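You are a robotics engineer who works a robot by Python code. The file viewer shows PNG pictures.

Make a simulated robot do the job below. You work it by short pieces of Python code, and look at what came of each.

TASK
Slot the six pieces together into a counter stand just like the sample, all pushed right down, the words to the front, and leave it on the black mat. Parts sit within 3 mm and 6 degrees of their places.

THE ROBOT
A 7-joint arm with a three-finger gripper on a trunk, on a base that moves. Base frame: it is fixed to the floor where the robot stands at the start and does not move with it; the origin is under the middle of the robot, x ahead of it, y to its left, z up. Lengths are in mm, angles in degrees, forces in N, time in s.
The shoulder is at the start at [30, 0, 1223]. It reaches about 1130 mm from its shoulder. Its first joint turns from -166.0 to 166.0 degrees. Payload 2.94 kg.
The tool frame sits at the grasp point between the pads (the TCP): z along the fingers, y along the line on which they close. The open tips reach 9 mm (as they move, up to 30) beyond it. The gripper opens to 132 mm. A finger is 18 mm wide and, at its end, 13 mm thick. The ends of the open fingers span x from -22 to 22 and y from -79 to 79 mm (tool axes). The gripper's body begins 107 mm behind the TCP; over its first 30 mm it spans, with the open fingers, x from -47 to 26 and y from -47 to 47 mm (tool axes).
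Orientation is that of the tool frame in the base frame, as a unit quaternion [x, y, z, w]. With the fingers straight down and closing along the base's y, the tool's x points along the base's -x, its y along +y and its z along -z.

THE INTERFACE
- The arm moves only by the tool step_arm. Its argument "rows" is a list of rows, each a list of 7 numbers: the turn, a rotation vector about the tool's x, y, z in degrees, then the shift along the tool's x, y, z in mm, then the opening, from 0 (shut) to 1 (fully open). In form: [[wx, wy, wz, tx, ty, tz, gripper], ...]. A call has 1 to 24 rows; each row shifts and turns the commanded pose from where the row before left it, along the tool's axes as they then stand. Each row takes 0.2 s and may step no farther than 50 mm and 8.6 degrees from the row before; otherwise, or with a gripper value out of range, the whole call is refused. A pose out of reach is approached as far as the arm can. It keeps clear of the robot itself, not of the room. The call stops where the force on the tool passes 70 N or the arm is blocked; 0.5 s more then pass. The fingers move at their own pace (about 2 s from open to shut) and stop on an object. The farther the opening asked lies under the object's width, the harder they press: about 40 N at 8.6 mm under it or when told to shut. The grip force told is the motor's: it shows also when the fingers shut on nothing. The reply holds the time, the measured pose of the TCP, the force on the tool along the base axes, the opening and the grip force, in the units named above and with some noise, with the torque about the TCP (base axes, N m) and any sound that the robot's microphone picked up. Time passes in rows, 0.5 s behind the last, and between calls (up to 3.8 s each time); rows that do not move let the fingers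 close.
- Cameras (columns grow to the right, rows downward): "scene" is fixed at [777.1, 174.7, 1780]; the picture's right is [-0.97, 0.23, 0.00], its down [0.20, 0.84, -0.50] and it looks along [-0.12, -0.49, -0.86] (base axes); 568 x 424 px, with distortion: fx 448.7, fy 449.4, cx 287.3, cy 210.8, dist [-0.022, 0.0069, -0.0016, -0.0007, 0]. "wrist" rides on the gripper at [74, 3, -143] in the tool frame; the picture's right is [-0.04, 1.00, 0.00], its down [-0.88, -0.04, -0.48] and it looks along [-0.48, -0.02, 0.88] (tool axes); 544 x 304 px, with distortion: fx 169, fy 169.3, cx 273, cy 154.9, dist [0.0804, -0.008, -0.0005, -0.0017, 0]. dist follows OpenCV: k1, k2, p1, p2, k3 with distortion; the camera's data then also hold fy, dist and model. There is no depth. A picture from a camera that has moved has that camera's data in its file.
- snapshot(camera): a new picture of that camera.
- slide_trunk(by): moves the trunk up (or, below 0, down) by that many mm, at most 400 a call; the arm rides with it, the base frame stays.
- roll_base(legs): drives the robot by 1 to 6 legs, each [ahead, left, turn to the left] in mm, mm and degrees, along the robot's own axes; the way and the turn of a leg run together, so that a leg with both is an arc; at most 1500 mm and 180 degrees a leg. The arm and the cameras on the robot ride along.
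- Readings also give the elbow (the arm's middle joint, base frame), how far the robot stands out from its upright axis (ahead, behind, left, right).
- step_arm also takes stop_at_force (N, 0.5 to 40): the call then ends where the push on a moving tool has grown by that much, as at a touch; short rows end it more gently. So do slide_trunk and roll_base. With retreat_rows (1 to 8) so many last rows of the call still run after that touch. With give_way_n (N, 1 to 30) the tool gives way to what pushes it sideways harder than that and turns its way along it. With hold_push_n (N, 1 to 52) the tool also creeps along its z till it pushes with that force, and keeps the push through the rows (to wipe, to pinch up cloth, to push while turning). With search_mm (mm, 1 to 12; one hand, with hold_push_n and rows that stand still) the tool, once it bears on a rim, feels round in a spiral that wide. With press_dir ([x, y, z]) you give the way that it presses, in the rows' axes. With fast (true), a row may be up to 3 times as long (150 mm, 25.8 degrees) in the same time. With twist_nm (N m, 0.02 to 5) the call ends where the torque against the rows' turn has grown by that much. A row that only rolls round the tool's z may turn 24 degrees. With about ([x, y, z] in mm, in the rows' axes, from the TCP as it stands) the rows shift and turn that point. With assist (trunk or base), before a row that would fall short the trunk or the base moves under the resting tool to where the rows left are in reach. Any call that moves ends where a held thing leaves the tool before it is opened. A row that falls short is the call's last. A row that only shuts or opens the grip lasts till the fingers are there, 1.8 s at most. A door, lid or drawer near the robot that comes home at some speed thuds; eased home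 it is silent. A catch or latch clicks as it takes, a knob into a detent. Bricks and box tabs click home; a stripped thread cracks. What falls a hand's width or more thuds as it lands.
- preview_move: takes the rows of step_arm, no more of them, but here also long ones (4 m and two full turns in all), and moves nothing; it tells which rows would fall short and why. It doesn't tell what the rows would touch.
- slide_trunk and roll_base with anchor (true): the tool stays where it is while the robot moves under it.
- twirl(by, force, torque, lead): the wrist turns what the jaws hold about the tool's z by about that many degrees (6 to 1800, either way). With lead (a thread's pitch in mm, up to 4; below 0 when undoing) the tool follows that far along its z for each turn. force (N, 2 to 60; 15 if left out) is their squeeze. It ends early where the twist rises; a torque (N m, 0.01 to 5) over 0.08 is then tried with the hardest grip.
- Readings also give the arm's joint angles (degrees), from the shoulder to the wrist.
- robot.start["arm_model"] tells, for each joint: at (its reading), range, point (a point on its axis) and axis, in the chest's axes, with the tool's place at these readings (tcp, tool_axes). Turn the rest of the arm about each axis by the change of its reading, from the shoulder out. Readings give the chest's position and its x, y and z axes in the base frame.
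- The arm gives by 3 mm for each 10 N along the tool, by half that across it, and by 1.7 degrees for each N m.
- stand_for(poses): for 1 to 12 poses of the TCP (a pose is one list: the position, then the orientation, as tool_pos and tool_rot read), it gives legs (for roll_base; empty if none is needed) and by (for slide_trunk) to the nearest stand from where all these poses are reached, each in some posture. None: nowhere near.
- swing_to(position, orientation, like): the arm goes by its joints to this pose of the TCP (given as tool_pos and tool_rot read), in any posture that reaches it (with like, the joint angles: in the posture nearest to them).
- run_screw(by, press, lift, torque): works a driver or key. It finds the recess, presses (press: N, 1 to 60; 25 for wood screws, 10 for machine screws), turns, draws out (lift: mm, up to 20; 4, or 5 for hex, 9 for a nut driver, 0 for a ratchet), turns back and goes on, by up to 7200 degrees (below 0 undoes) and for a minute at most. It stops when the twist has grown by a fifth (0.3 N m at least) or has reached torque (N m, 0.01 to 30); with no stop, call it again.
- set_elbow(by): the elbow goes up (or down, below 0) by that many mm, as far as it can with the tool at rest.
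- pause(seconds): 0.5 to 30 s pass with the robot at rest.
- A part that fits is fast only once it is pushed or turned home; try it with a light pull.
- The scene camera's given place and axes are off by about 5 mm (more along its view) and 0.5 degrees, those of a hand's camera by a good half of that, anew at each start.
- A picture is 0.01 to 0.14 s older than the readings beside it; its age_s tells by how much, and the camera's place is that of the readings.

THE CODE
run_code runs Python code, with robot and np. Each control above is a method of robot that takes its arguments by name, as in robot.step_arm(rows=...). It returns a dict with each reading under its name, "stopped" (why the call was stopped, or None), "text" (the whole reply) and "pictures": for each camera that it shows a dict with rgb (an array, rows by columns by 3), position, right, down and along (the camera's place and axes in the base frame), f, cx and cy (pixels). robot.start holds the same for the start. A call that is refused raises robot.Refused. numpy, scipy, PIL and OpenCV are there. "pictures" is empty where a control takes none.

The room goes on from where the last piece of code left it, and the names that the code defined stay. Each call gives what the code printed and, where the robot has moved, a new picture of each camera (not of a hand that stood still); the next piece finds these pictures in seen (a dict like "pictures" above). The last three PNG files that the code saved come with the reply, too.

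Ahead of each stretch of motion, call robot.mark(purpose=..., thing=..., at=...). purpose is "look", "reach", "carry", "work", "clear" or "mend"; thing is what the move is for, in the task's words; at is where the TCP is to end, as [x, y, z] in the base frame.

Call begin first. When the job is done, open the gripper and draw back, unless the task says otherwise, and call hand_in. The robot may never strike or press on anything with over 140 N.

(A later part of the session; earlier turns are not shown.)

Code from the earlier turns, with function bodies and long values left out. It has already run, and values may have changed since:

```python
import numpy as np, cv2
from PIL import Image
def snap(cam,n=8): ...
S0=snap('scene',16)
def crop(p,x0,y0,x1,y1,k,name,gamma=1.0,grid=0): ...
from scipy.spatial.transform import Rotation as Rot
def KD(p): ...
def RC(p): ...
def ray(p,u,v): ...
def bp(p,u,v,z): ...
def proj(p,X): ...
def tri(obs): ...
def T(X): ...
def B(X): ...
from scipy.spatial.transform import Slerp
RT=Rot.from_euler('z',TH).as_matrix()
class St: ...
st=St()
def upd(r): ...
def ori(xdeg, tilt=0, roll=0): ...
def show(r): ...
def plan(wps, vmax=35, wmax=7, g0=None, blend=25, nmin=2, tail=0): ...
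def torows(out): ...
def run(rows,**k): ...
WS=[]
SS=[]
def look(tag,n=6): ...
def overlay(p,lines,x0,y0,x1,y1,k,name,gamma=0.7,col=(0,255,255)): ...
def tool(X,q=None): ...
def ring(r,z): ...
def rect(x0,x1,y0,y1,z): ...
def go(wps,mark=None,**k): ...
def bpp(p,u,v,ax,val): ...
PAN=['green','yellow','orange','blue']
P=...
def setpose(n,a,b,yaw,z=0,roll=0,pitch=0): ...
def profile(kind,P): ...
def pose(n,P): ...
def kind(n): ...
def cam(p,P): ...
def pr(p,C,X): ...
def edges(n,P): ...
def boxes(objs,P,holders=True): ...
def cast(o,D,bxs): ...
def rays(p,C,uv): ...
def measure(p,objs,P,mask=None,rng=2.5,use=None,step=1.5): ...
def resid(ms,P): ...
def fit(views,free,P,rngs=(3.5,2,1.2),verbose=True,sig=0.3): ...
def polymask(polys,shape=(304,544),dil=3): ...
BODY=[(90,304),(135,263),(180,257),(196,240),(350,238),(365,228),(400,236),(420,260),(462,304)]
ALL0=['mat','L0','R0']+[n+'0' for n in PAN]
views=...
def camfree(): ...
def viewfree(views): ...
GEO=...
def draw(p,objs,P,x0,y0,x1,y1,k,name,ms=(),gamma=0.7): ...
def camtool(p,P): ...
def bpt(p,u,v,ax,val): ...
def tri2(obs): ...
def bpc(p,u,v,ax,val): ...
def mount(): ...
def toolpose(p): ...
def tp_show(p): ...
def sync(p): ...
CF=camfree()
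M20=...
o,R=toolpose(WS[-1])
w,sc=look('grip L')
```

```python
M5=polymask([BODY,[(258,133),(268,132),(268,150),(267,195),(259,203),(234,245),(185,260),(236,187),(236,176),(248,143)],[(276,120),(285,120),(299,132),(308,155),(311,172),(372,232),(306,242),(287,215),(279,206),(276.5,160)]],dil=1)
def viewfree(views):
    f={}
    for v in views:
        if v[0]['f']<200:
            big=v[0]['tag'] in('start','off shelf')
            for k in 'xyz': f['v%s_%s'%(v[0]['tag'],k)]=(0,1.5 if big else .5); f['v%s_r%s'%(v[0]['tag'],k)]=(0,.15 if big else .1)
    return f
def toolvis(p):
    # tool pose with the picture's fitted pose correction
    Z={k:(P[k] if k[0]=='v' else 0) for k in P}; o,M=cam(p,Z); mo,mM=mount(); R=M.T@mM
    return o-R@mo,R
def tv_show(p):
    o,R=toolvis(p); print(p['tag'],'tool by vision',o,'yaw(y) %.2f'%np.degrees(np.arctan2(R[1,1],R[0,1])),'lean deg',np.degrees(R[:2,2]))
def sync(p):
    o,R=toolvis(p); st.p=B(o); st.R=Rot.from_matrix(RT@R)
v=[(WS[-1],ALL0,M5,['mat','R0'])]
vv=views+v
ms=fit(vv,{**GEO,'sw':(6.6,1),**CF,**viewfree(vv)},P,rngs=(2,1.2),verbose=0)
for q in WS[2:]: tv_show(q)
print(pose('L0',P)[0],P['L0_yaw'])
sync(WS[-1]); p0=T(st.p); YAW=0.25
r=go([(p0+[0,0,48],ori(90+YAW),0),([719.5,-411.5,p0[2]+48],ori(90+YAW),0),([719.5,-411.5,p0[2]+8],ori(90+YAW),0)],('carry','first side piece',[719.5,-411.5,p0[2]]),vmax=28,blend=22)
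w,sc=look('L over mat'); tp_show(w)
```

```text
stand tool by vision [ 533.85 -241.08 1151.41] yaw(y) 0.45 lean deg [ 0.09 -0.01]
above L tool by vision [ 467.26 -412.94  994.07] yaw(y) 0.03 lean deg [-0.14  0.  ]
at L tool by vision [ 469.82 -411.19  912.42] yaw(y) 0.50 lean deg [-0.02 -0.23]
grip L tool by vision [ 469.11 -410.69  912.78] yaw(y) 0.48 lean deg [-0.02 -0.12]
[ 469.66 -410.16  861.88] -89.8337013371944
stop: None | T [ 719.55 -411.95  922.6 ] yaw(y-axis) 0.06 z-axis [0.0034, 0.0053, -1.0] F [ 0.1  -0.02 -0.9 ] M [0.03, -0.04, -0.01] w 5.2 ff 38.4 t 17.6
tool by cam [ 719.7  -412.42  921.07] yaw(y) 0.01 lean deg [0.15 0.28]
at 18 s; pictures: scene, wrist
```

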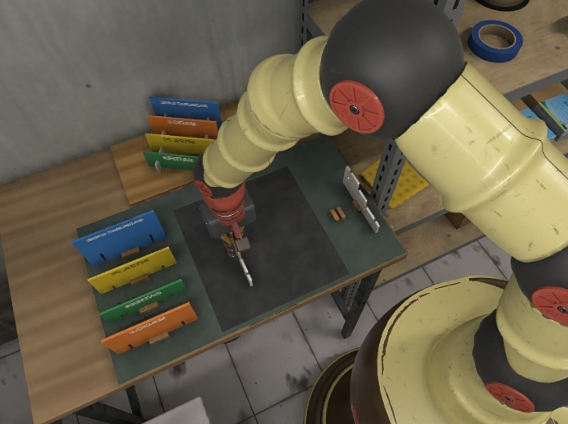

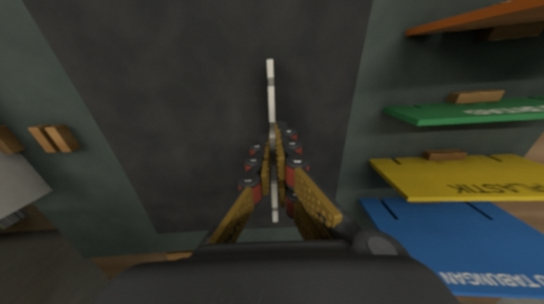

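```python
REST=['mat','R0']+[n+'0' for n in PAN]
views.append((WS[-2],ALL0,M5,['mat','R0'])); views.append((WS[-1],REST,M5))
GEO['sw']=(6.6,1)
ms=fit(views,{**GEO,**CF,**viewfree(views)},P,rngs=(2.5,1.2)); tv_show(WS[-1])
draw(WS[-1],REST,P,330,0,544,304,5,'a.png',ms)
sync(WS[-1]); p0=T(st.p)
def touch(pT,R,steps,force,g=None,nxy=2,**k):
    p0=T(st.p); out=[]; z=p0[2]; sl=Slerp([0,1],Rot.concatenate([st.R,R]))
    for i,d in enumerate(steps):
        f=min(1,(i+1)/nxy); z-=d
        out.append((B(np.r_[p0[:2]+(np.array(pT[:2])-p0[:2])*f,z]),sl(f),st.g if g is None else g))
    return run(torows(out),stop_at_force=force,**k)
r=touch(p0,ori(90+YAW),[3,2.5,1.5]+[0.8]*8,2.0)
w,sc=look('L down'); tp_show(w)
```

```text
zt 861.99(2.48); mat_a 663.98(0.47); mat_b -430.55(1.23); mat_yaw 0.11(0.09); mat_w 299.23(0.42); mat_d 318.74(0.46); PL 168.03(0.31); sp 110.61(0.31); SL 155.12(0.35); pitch 39.76(0.11); s0 17.40(0.14); h0 31.76(0.17); h1 49.91(0.19); h2 67.85(0.21); green_h 55.98(0.22); yellow_h 74.69(0.18); orange_h 94.76(0.29); blue_h 117.69(0.21); t 5.11(0.06); bl_w 0.35(0.03); bl_s 0.12(0.04); blp_w 0.24(0.03); blp_s 0.22(0.03); L0_a 469.39(0.41); L0_b -410.99(1.20); L0_yaw -89.90(0.10); R0_a 409.47(0.44); R0_b -411.37(1.20); R0_yaw -89.85(0.10); green0_a 933.74(0.74); green0_b -391.21(1.39); green0_yaw 0.06(0.10); yellow0_a 934.64(0.75); yellow0_b -460.71(1.40); yellow0_yaw -0.09(0.10); orange0_a 934.12(0.72); orange0_b -320.89(1.40); orange0_yaw 0.07(0.10); blue0_a 935.51(0.79); blue0_b -530.63(1.41); blue0_yaw 0.03(0.11); sw 7.26(0.16); cs_x -1.80(1.45); cs_rx 0.49(0.06); cw_x -0.16(0.29); cw_rx -0.20(0.05); cs_y -6.61(1.54); cs_ry -0.04(0.08); cw_y 0.44(1.06); cw_ry -0.23(0.06); cs_z -0.39(2.82); cs_rz 0.00(0.08); cw_z -3.55(2.54); cw_rz 0.17(0.09)
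S/mat n166 0.16; S/L0 n61 0.15; S/R0 n63 0.11; S/green0 n94 0.36; S/yellow0 n106 0.17; S/orange0 n121 0.13; S/blue0 n118 0.25; start/mat n14 0.14; start/L0 n25 0.17; start/R0 n24 0.14; off shelf/mat n78 0.09; off shelf/L0 n63 0.11; off shelf/R0 n36 0.14; stand/mat n107 0.22; stand/L0 n11 0.30; stand/R0 n2 0.09; stand/green0 n87 0.30; stand/yellow0 n70 0.17; stand/orange0 n133 0.17; stand/blue0 n109 0.27; above L/mat n124 0.13; above L/L0 n102 0.12; above L/R0 n59 0.13; above L/yellow0 n29 0.24; above L/blue0 n65 0.23; at L/mat n101 0.12; at L/L0 n150 0.17; at L/R0 n124 0.11; grip L/mat n108 0.11; grip L/R0 n144 0.09; L over mat/mat n187 0.16; L over mat/R0 n78 0.11; L over mat/green0 n148 0.26; L over mat/yellow0 n114 0.20; L over mat/orange0 n116 0.15; L over mat/blue0 n141 0.18
L over mat tool by vision [ 719.64 -412.15  921.15] yaw(y) -0.06 lean deg [0.1  0.27]
stop: stopped in row 7: the force on the tool changed by as much as was asked; the commanded pose now lies on the row's line, as far along as the tool got | T [ 719.15 -412.38  914.6 ] yaw(y-axis) 0.38 z-axis [-0.0015, -0.0013, -1.0] F [-0.47 -0.31 -0.7 ] M [0.0, 0.0, -0.02] w 5.2 ff 38.1 t 19.5
tool by cam [ 719.17 -413.85  913.06] yaw(y) 0.55 lean deg [-0.17 -0.15]
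at 19 s; pictures: scene, wrist, a.png
```

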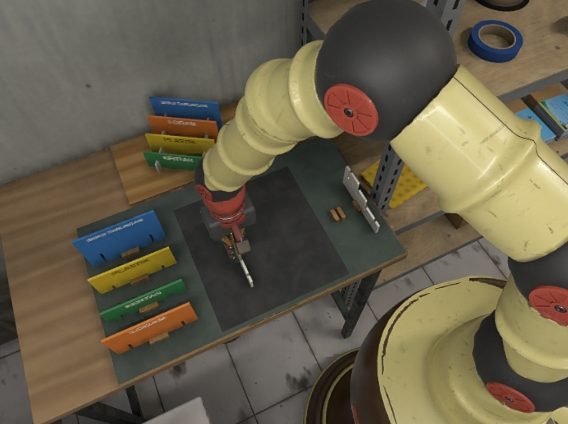

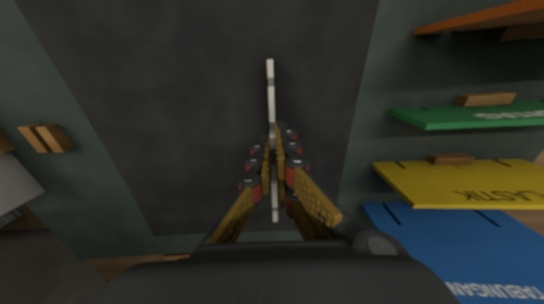

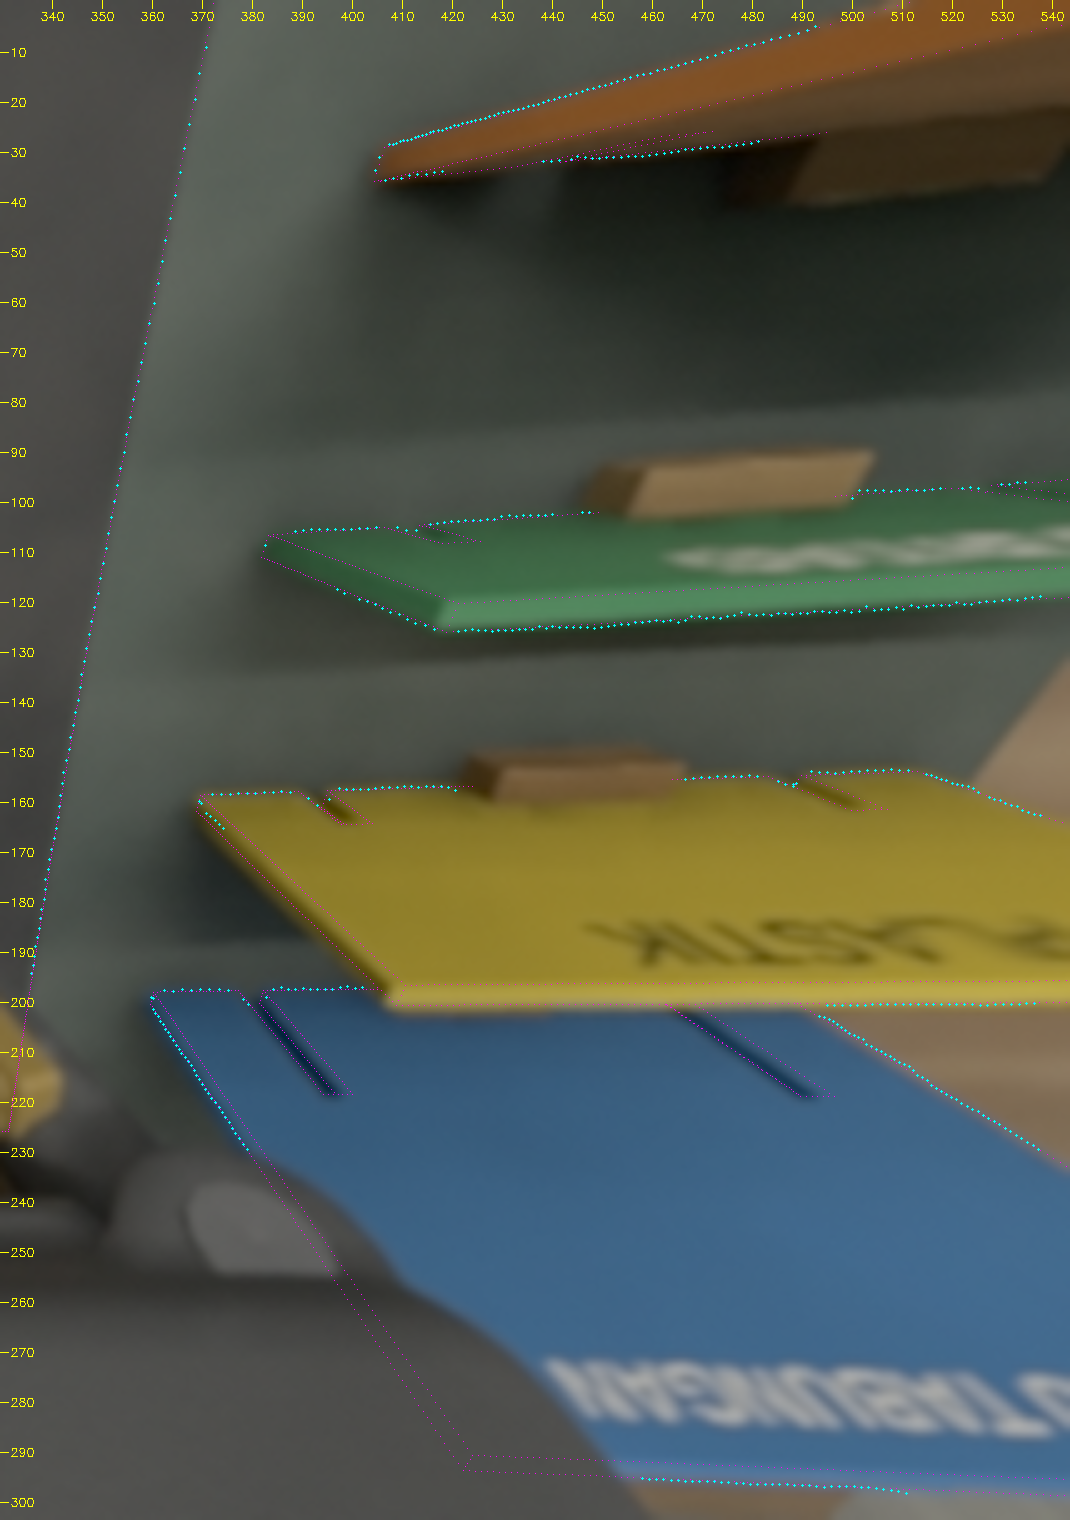

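```python
robot.mark(purpose='clear',thing='first side piece',at=B([719.5,-412,985]).tolist())
r=run([[0,0,0,0,0,0.6,0.0],[0,0,0,0,0,0,0.15]])
w,sc=look('L free'); tp_show(w)
setpose('L1',719.5,-412,-89.6)
O1=REST+['L1']
views.append((WS[-1],O1,M20)); views.append((SS[-1],O1,polymask([[(190,0),(568,0),(568,424),(340,424),(400,230),(350,150),(275,160),(255,255),(222,262),(190,200)]],(424,568)),['L1']))
GEO.update(L1_a=5,L1_b=5,L1_yaw=2)
ms=fit(views,{**GEO,**CF,**viewfree(views)},P,rngs=(2.5,1.2)); tv_show(WS[-1])
draw(w,O1,P,220,40,320,240,7,'a.png',ms); draw(sc,O1,P,190,190,290,300,9,'b.png',ms)
```

```text
stop: None | T [ 719.62 -413.09  913.6 ] yaw(y-axis) 0.38 z-axis [-0.0015, -0.0013, -1.0] F [-0.01  0.92 -0.2 ] M [0.01, -0.01, -0.01] w 20.1 ff 0.1 t 20.5
tool by cam [ 720.31 -412.67  913.81] yaw(y) 0.50 lean deg [-0.11 -0.05]
zt 862.15(2.46); mat_a 664.14(0.42); mat_b -430.98(1.18); mat_yaw 0.03(0.08); mat_w 299.40(0.37); mat_d 319.07(0.41); PL 166.95(0.29); sp 110.49(0.32); SL 154.78(0.30); pitch 39.82(0.10); s0 17.24(0.14); h0 31.53(0.15); h1 49.73(0.17); h2 67.63(0.18); green_h 55.77(0.18); yellow_h 74.92(0.15); orange_h 95.13(0.29); blue_h 117.97(0.18); t 5.11(0.06); bl_w 0.38(0.03); bl_s 0.11(0.03); blp_w 0.24(0.03); blp_s 0.14(0.03); L0_a 469.54(0.39); L0_b -411.14(1.16); L0_yaw -89.98(0.09); R0_a 409.66(0.42); R0_b -411.50(1.17); R0_yaw -89.92(0.09); green0_a 933.77(0.63); green0_b -391.71(1.30); green0_yaw 0.10(0.09); yellow0_a 936.79(0.65); yellow0_b -461.42(1.31); yellow0_yaw -0.35(0.09); orange0_a 934.07(0.62); orange0_b -321.34(1.31); orange0_yaw -0.04(0.09); blue0_a 935.66(0.68); blue0_b -531.35(1.31); blue0_yaw 0.34(0.10); sw 7.39(0.16); L1_a 719.45(0.44); L1_b -412.71(1.21); L1_yaw -90.09(0.09); cs_x -1.67(1.39); cs_rx 0.39(0.06); cw_x -0.16(0.29);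 cw_rx -0.19(0.04); cs_y -4.90(1.51); cs_ry -0.02(0.08); cw_y 0.52(1.05); cw_ry -0.22(0.05); cs_z -0.64(2.73); cs_rz -0.09(0.07); cw_z -3.49(2.51); cw_rz 0.10(0.08)
S/mat n166 0.15; S/L0 n61 0.15; S/R0 n64 0.12; S/green0 n87 0.50; S/yellow0 n99 0.25; S/orange0 n120 0.16; S/blue0 n112 0.24; start/mat n14 0.18; start/L0 n25 0.17; start/R0 n24 0.17; off shelf/mat n80 0.10; off shelf/L0 n64 0.13; off shelf/R0 n38 0.15; stand/mat n107 0.23; stand/L0 n11 0.29; stand/R0 n2 0.18; stand/green0 n87 0.36; stand/yellow0 n70 0.23; stand/orange0 n131 0.17; stand/blue0 n108 0.25; above L/mat n124 0.14; above L/L0 n98 0.10; above L/R0 n59 0.13; above L/yellow0 n18 0.44; above L/blue0 n61 0.18; at L/mat n101 0.11; at L/L0 n149 0.16; at L/R0 n121 0.12; grip L/mat n108 0.11; grip L/R0 n145 0.09; L over mat/mat n188 0.13; L over mat/R0 n78 0.10; L over mat/green0 n147 0.26; L over mat/yellow0 n137 0.25; L over mat/orange0 n117 0.14; L over mat/blue0 n153 0.17; L free/mat n191 0.14; L free/R0 n76 0.12; L free/green0 n146 0.21; L free/yellow0 n123 0.20; L free/orange0 n129 0.11; L free/blue0 n87 0.37; L free/L1 n202 0.16; S/L1 n28 0.23
L free tool by vision [ 719.57 -412.25  913.2 ] yaw(y) 0.44 lean deg [-0.15 -0.01]
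at 21 s; pictures: scene, wrist, a.png, b.png
```

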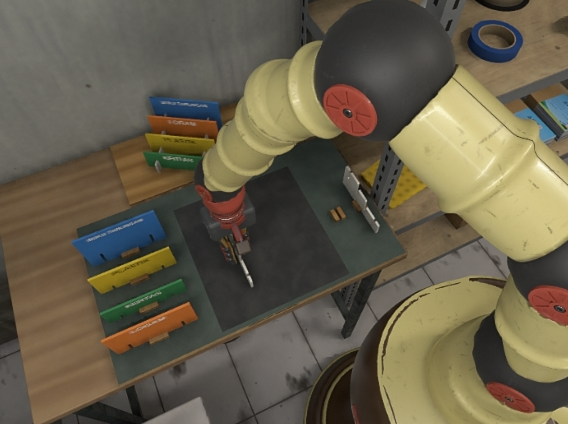

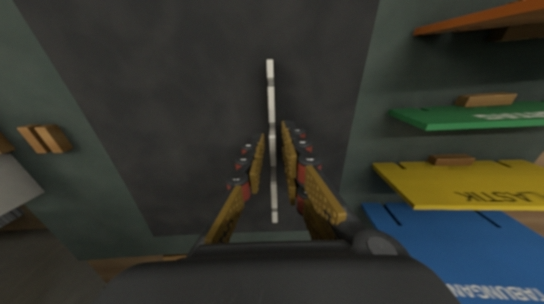

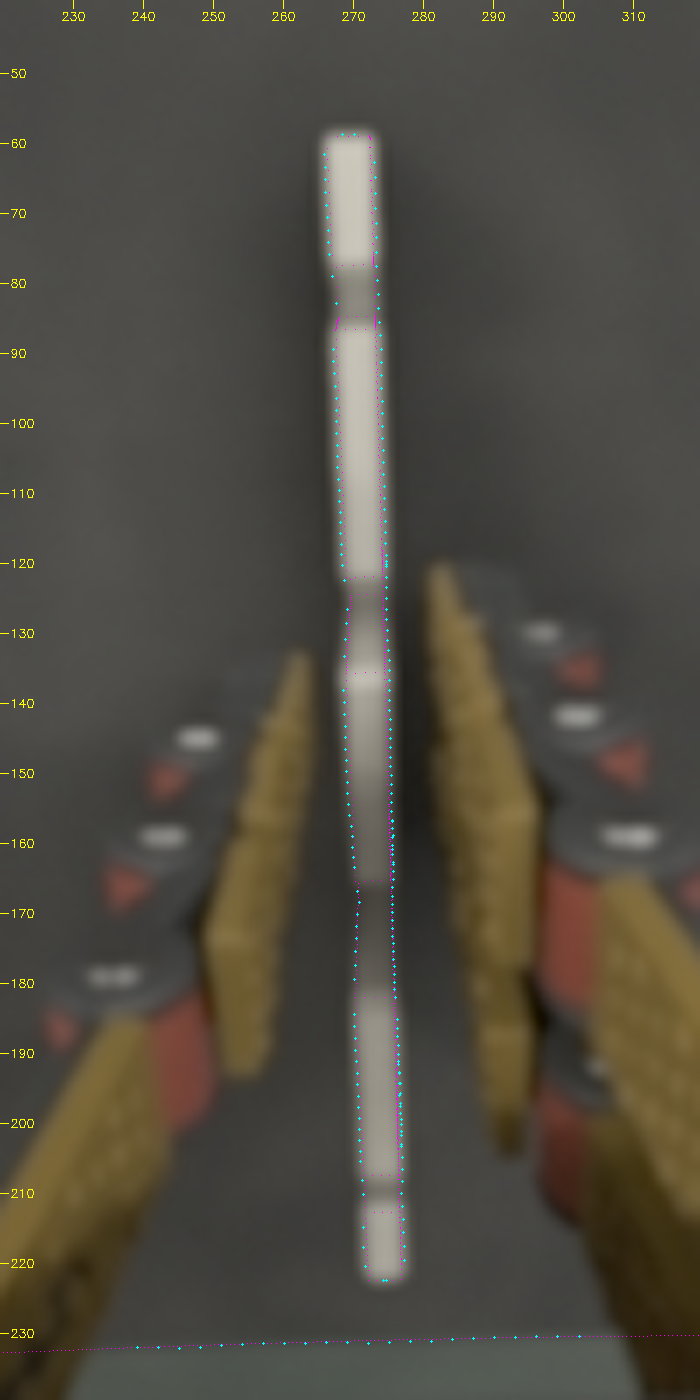

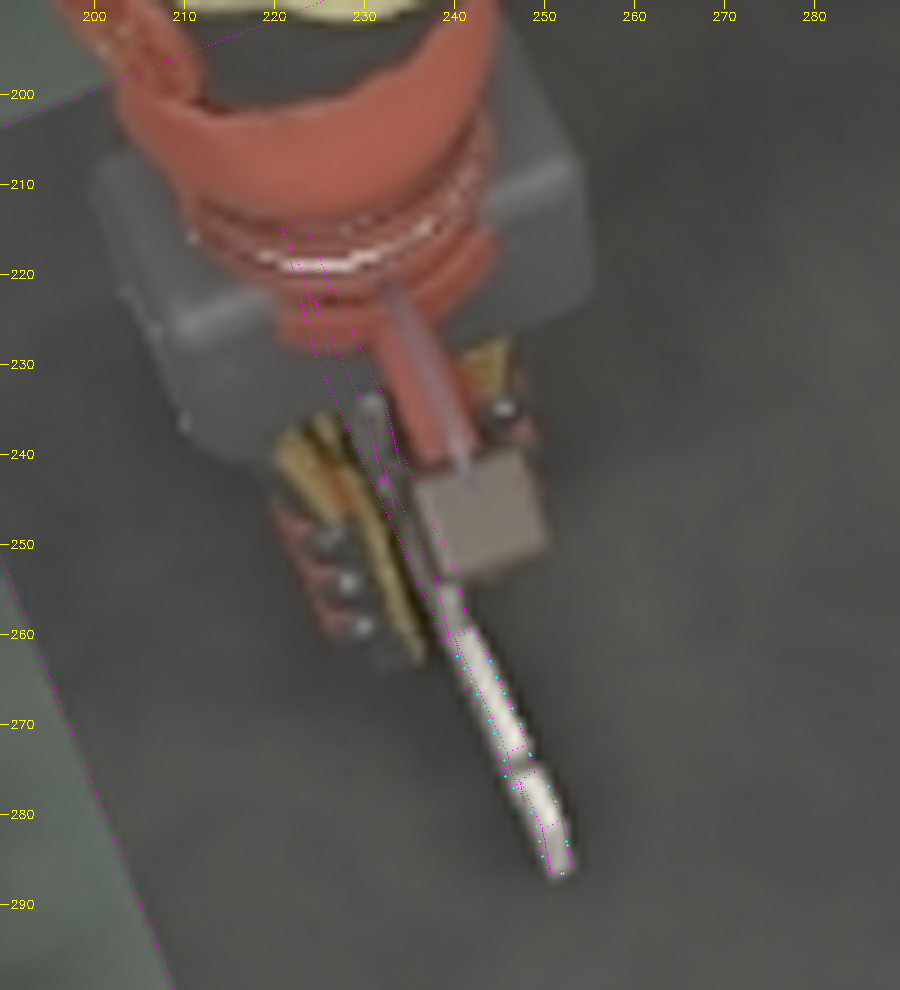

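```python
for a in (350,352,354):
    print(a,[bpc(WS[3],u,v,0,a)[1] for u,v in [(156,172),(176.5,154),(191,141)]],[bpc(WS[2],u,v,0,a)[1:] for u,v in [(165.5,247),(178,226.5)]],[bpc(S0,u,v,0,a)[1:] for u,v in [(397.5,122.5),(393.3,135)]])
sync(WS[-1]); p0=T(st.p)
r=go([([p0[0],p0[1],990],ori(90+YAW),0.15),([450,-411,990],ori(90+YAW),0.15),([411,-411,972],ori(90+YAW),0.15)],('reach','second side piece',[409.7,-411,913]),vmax=28,blend=15)
print(r['text'])
w,sc=look('above R'); tp_show(w)
crop(sc,300,40,460,260,5,'a.png',0.7,10);
```

```text
350 [np.float64(-431.4224233529236), np.float64(-431.92572470340167), np.float64(-432.3147456077886)] [array([-434.44, 1109.06]), array([-434.81, 1069.55])] [array([-431.81, 1108.16]), array([-432.48, 1069.47])]
352 [np.float64(-429.8784763128177), np.float64(-430.37343725879424), np.float64(-430.7560115448697)] [array([-431.56, 1111.08]), array([-431.92, 1071.99])] [array([-429.85, 1111.19]), array([-430.52, 1072.67])]
354 [np.float64(-428.33452927271185), np.float64(-428.82114981418675), np.float64(-429.1972774819508)] [array([-428.68, 1113.1 ]), array([-429.04, 1074.43])] [array([-427.89, 1114.21]), array([-428.55, 1075.87])]
stop: None | T [ 411.21 -412.16  970.5 ] yaw(y-axis) 0.22 z-axis [0.0028, -0.0003, -1.0] F [ 0.25 -0.26 -1.4 ] M [-0.01, 0.0, 0.01] w 20.1 ff 0.1 t 24.2
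clock: 24.2
tool_pos: [487.7, -318.0, 970.5]
tool_rot: [0.628, 0.778, 0.001, 0.001]
ft_force: [0.3, -0.2, -1.4]
ft_torque: [-0.01, 0.0, 0.01]
grip_width: 20.1
finger_force: 0.1
joint angles: [87.1, 3.3, 41.7, 105.0, 0.6, 29.9, -9.4]
elbow: [472.1, -70.4, 1577.8]
joints allow a turn about the tool's z of: [180.0, -160.0]
trunk travel left (down, up): [-289.0, 251.0]
robot x, y, heading: [431.1, 127.4, 0.5]
stands out: [270.0, 288.0, 270.0, 499.0]
chest position: [431.7, 123.6, 1223.7]
chest axes: [[1.0, 0.0058, -0.0006], [-0.0058, 1.0, 0.0025], [0.0006, -0.0025, 1.0]]
tool by cam [ 411.55 -411.93  969.88] yaw(y) 0.13 lean deg [ 0.24 -0.06]
at 24 s; pictures: scene, wrist, a.png
```

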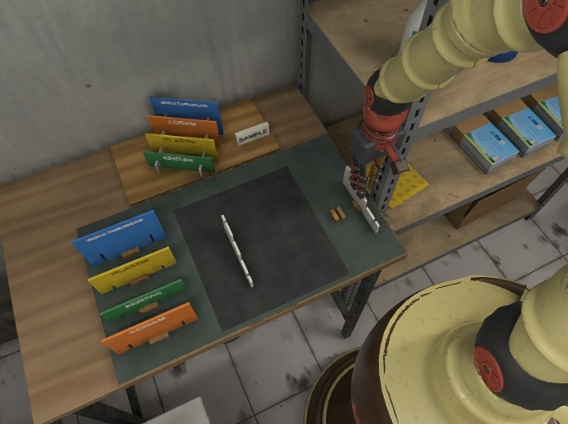

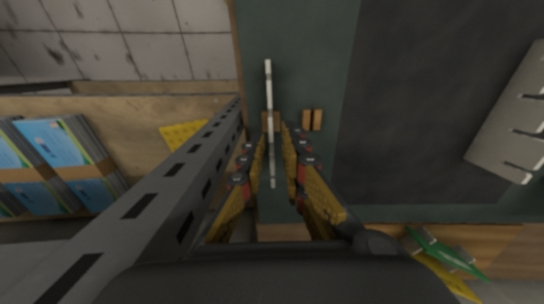

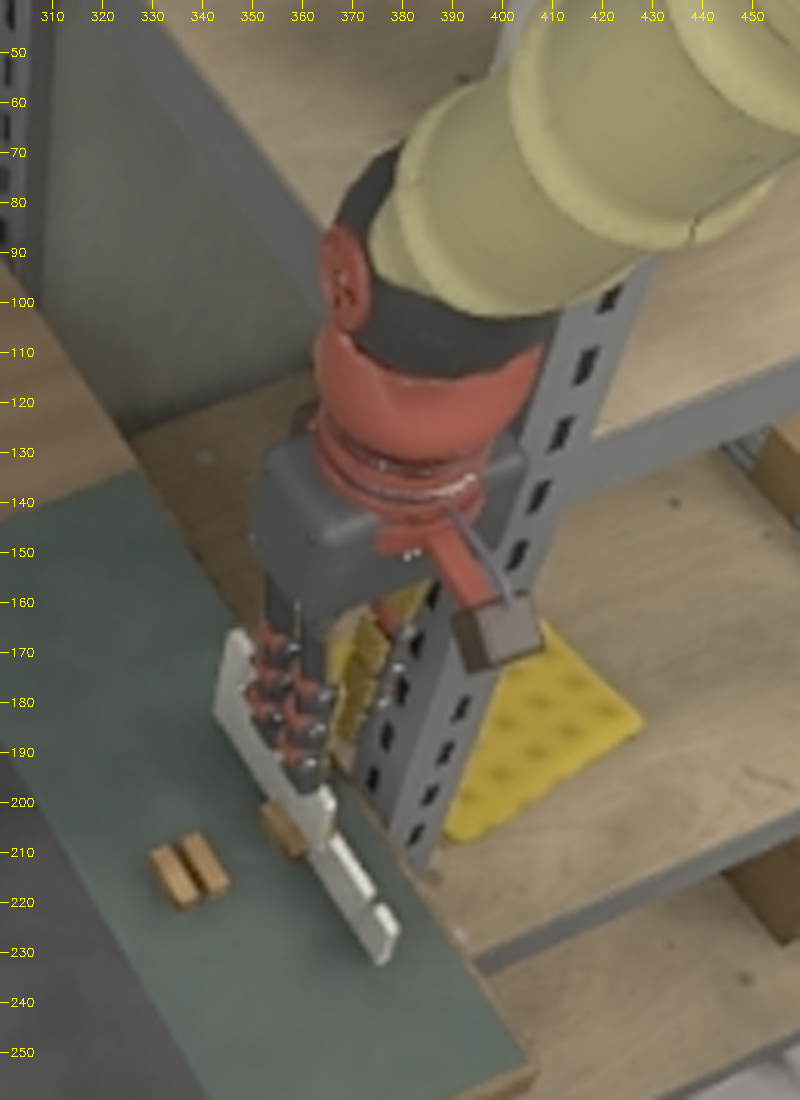

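```python
views.append((WS[-1],O1,M20,['mat','R0','L1'])); views.append((SS[-1],O1,None,['L1']))
ms=fit(views,{**GEO,**CF,**viewfree(views)},P,rngs=(2.5,1.2),verbose=0); tv_show(WS[-1])
print(pose('R0',P)[0],P['R0_yaw'],pose('L1',P)[0],P['L1_yaw'])
for q in WS:
    if q['tag']=='grip L': o,R=toolvis(q); print('L in tool',R.T@(pose('L0',P)[0]-o)); tv_show(q)
draw(WS[-1],O1,P,450,30,544,200,9,'a.png',ms)
sync(WS[-1])
r=go([([P['R0_a']-0.2,P['R0_b']-0.3,913],ori(90.45),0.15)],vmax=12,stop_at_force=10)
w,sc=look('at R'); tp_show(w)
draw(w,O1,P,220,40,320,240,7,'b.png')
```

```text
above R tool by vision [ 411.89 -411.74  969.77] yaw(y) 0.18 lean deg [ 0.34 -0.06]
[ 409.49 -411.96  862.36] -89.91127522258729 [ 719.48 -413.13  862.36] -89.94667889174158
L in tool [-0.42  0.49 51.14]
grip L tool by vision [ 468.95 -410.99  913.5 ] yaw(y) 0.45 lean deg [-0.01 -0.14]
stop: None | T [ 408.05 -411.19  915.9 ] yaw(y-axis) 0.06 z-axis [0.0028, -0.0003, -1.0] F [-0.36 -0.74  0.  ] M [0.03, 0.01, 0.0] w 20.1 ff 0.0 t 26.9
tool by cam [ 408.86 -411.11  914.02] yaw(y) 0.15 lean deg [0.2  0.05]
at 27 s; pictures: scene, wrist, a.png, b.png
```

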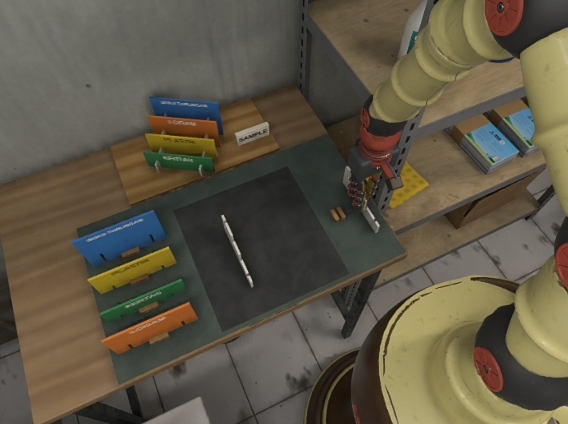

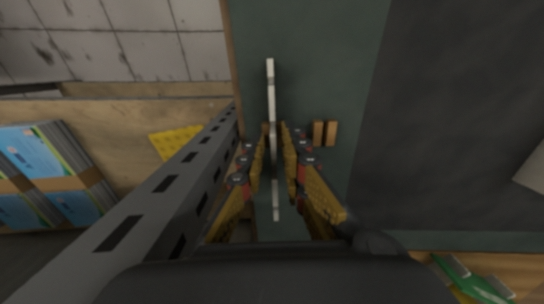

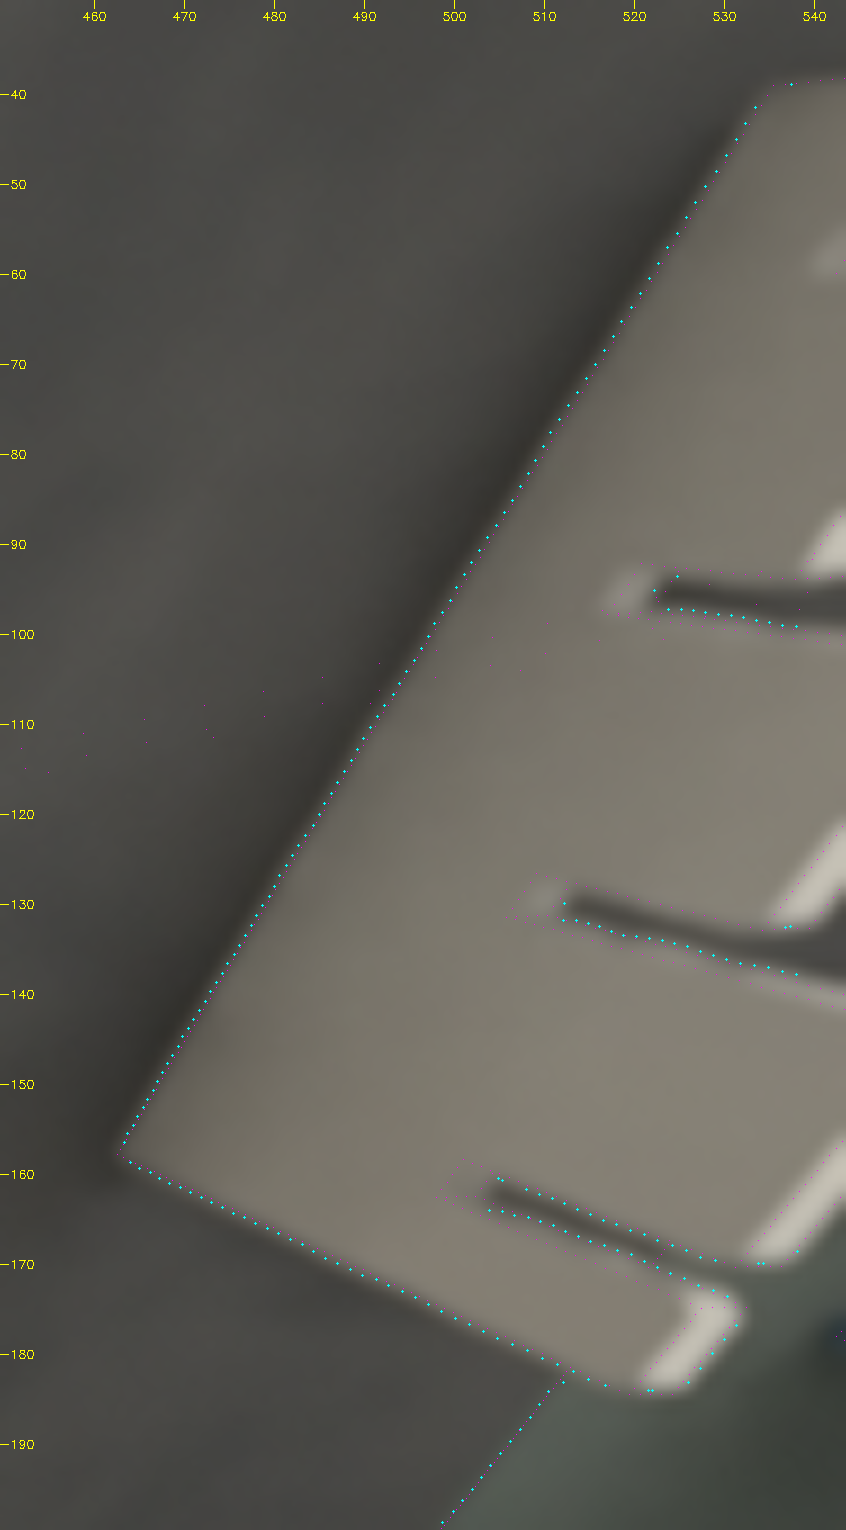

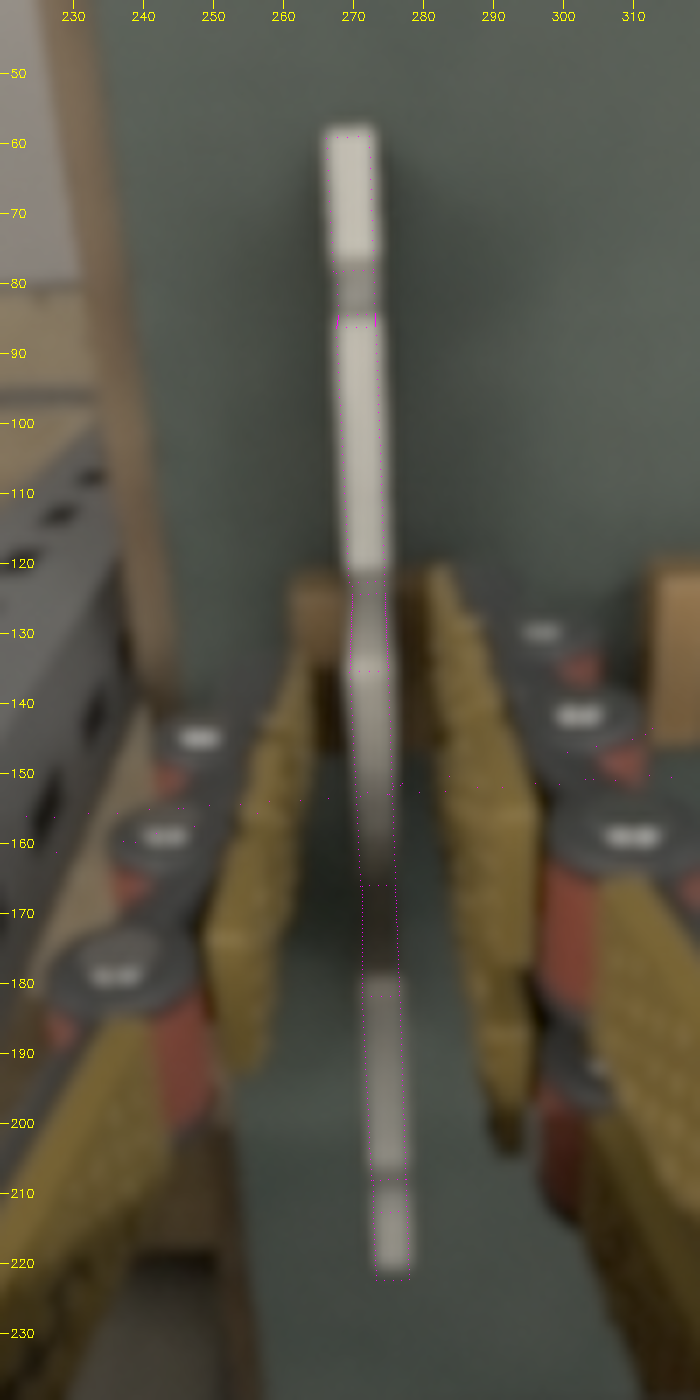

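```python
def rectify(p,n,P,y,us,zs):
    o,R=pose(n,P); U,Z=np.meshgrid(us,zs); X=np.c_[U.ravel(),np.full(U.size,y),Z.ravel()]@R.T+o
    q=pr(p,cam(p,P),X).astype(np.float32)
    return cv2.remap(p['avg'],q[:,0].reshape(U.shape),q[:,1].reshape(U.shape),cv2.INTER_CUBIC)
us=np.arange(-100,100,0.125); ims=[]
byt={q['tag']:q for q in WS}
for p,n,zr in [(S0,'blue0',(10,28)),(S0,'orange0',(6,17)),(S0,'yellow0',(4,9)),(byt['L over mat'],'blue0',(10,28)),(byt['L over mat'],'yellow0',(4,10)),(byt['L free'],'yellow0',(4,10)),(byt['stand'],'blue0',(10,28))]:
    pf=rectify(p,n,P,0,us,np.arange(*zr,0.5)).mean(0)@[.299,.587,.114]; c=[]
    for u0 in(-55,55):
        m=np.abs(us-u0)<10; u=us[m]; f=pf[m]; e=np.abs(u-u0)>7.5; d=np.polyval(np.polyfit(u[e],f[e],1),u)-f; d=np.clip(d-0.3*d.max(),0,None); c.append((u*d).sum()/d.sum())
    print(p.get('tag'),n,np.array(c),'spacing %.2f centre a %.2f'%(c[1]-c[0],P[n+'_a']+np.mean(c)))
    ims.append(rectify(p,n,P,0,us,np.arange(45 if n=='blue0' else 28,-8,-0.125)))
im=np.vstack(ims[:5]); Image.fromarray((np.clip(im/200,0,1)**0.8*255).astype(np.uint8)).save('a.png')
im=rectify(byt['above R'],'L1',P,0,us,np.arange(78,-8,-0.125)); im2=rectify(byt['at L'],'R0',P,0,us,np.arange(85,-8,-0.125))
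Image.fromarray((np.clip(np.vstack([im,im2])/200,0,1)*255).astype(np.uint8)).save('b.png')
```

```text
None blue0 [-56.09  54.61] spacing 110.70 centre a 934.95
None orange0 [-53.87  56.91] spacing 110.79 centre a 935.08
None yellow0 [-56.93  53.68] spacing 110.60 centre a 934.95
L over mat blue0 [-54.16  56.5 ] spacing 110.66 centre a 936.86
L over mat yellow0 [-54.61  58.95] spacing 113.56 centre a 938.74
L free yellow0 [-54.69  58.89] spacing 113.57 centre a 938.67
stand blue0 [-53.1   56.42] spacing 109.52 centre a 937.35
at 27 s; pictures: a.png, b.png
```

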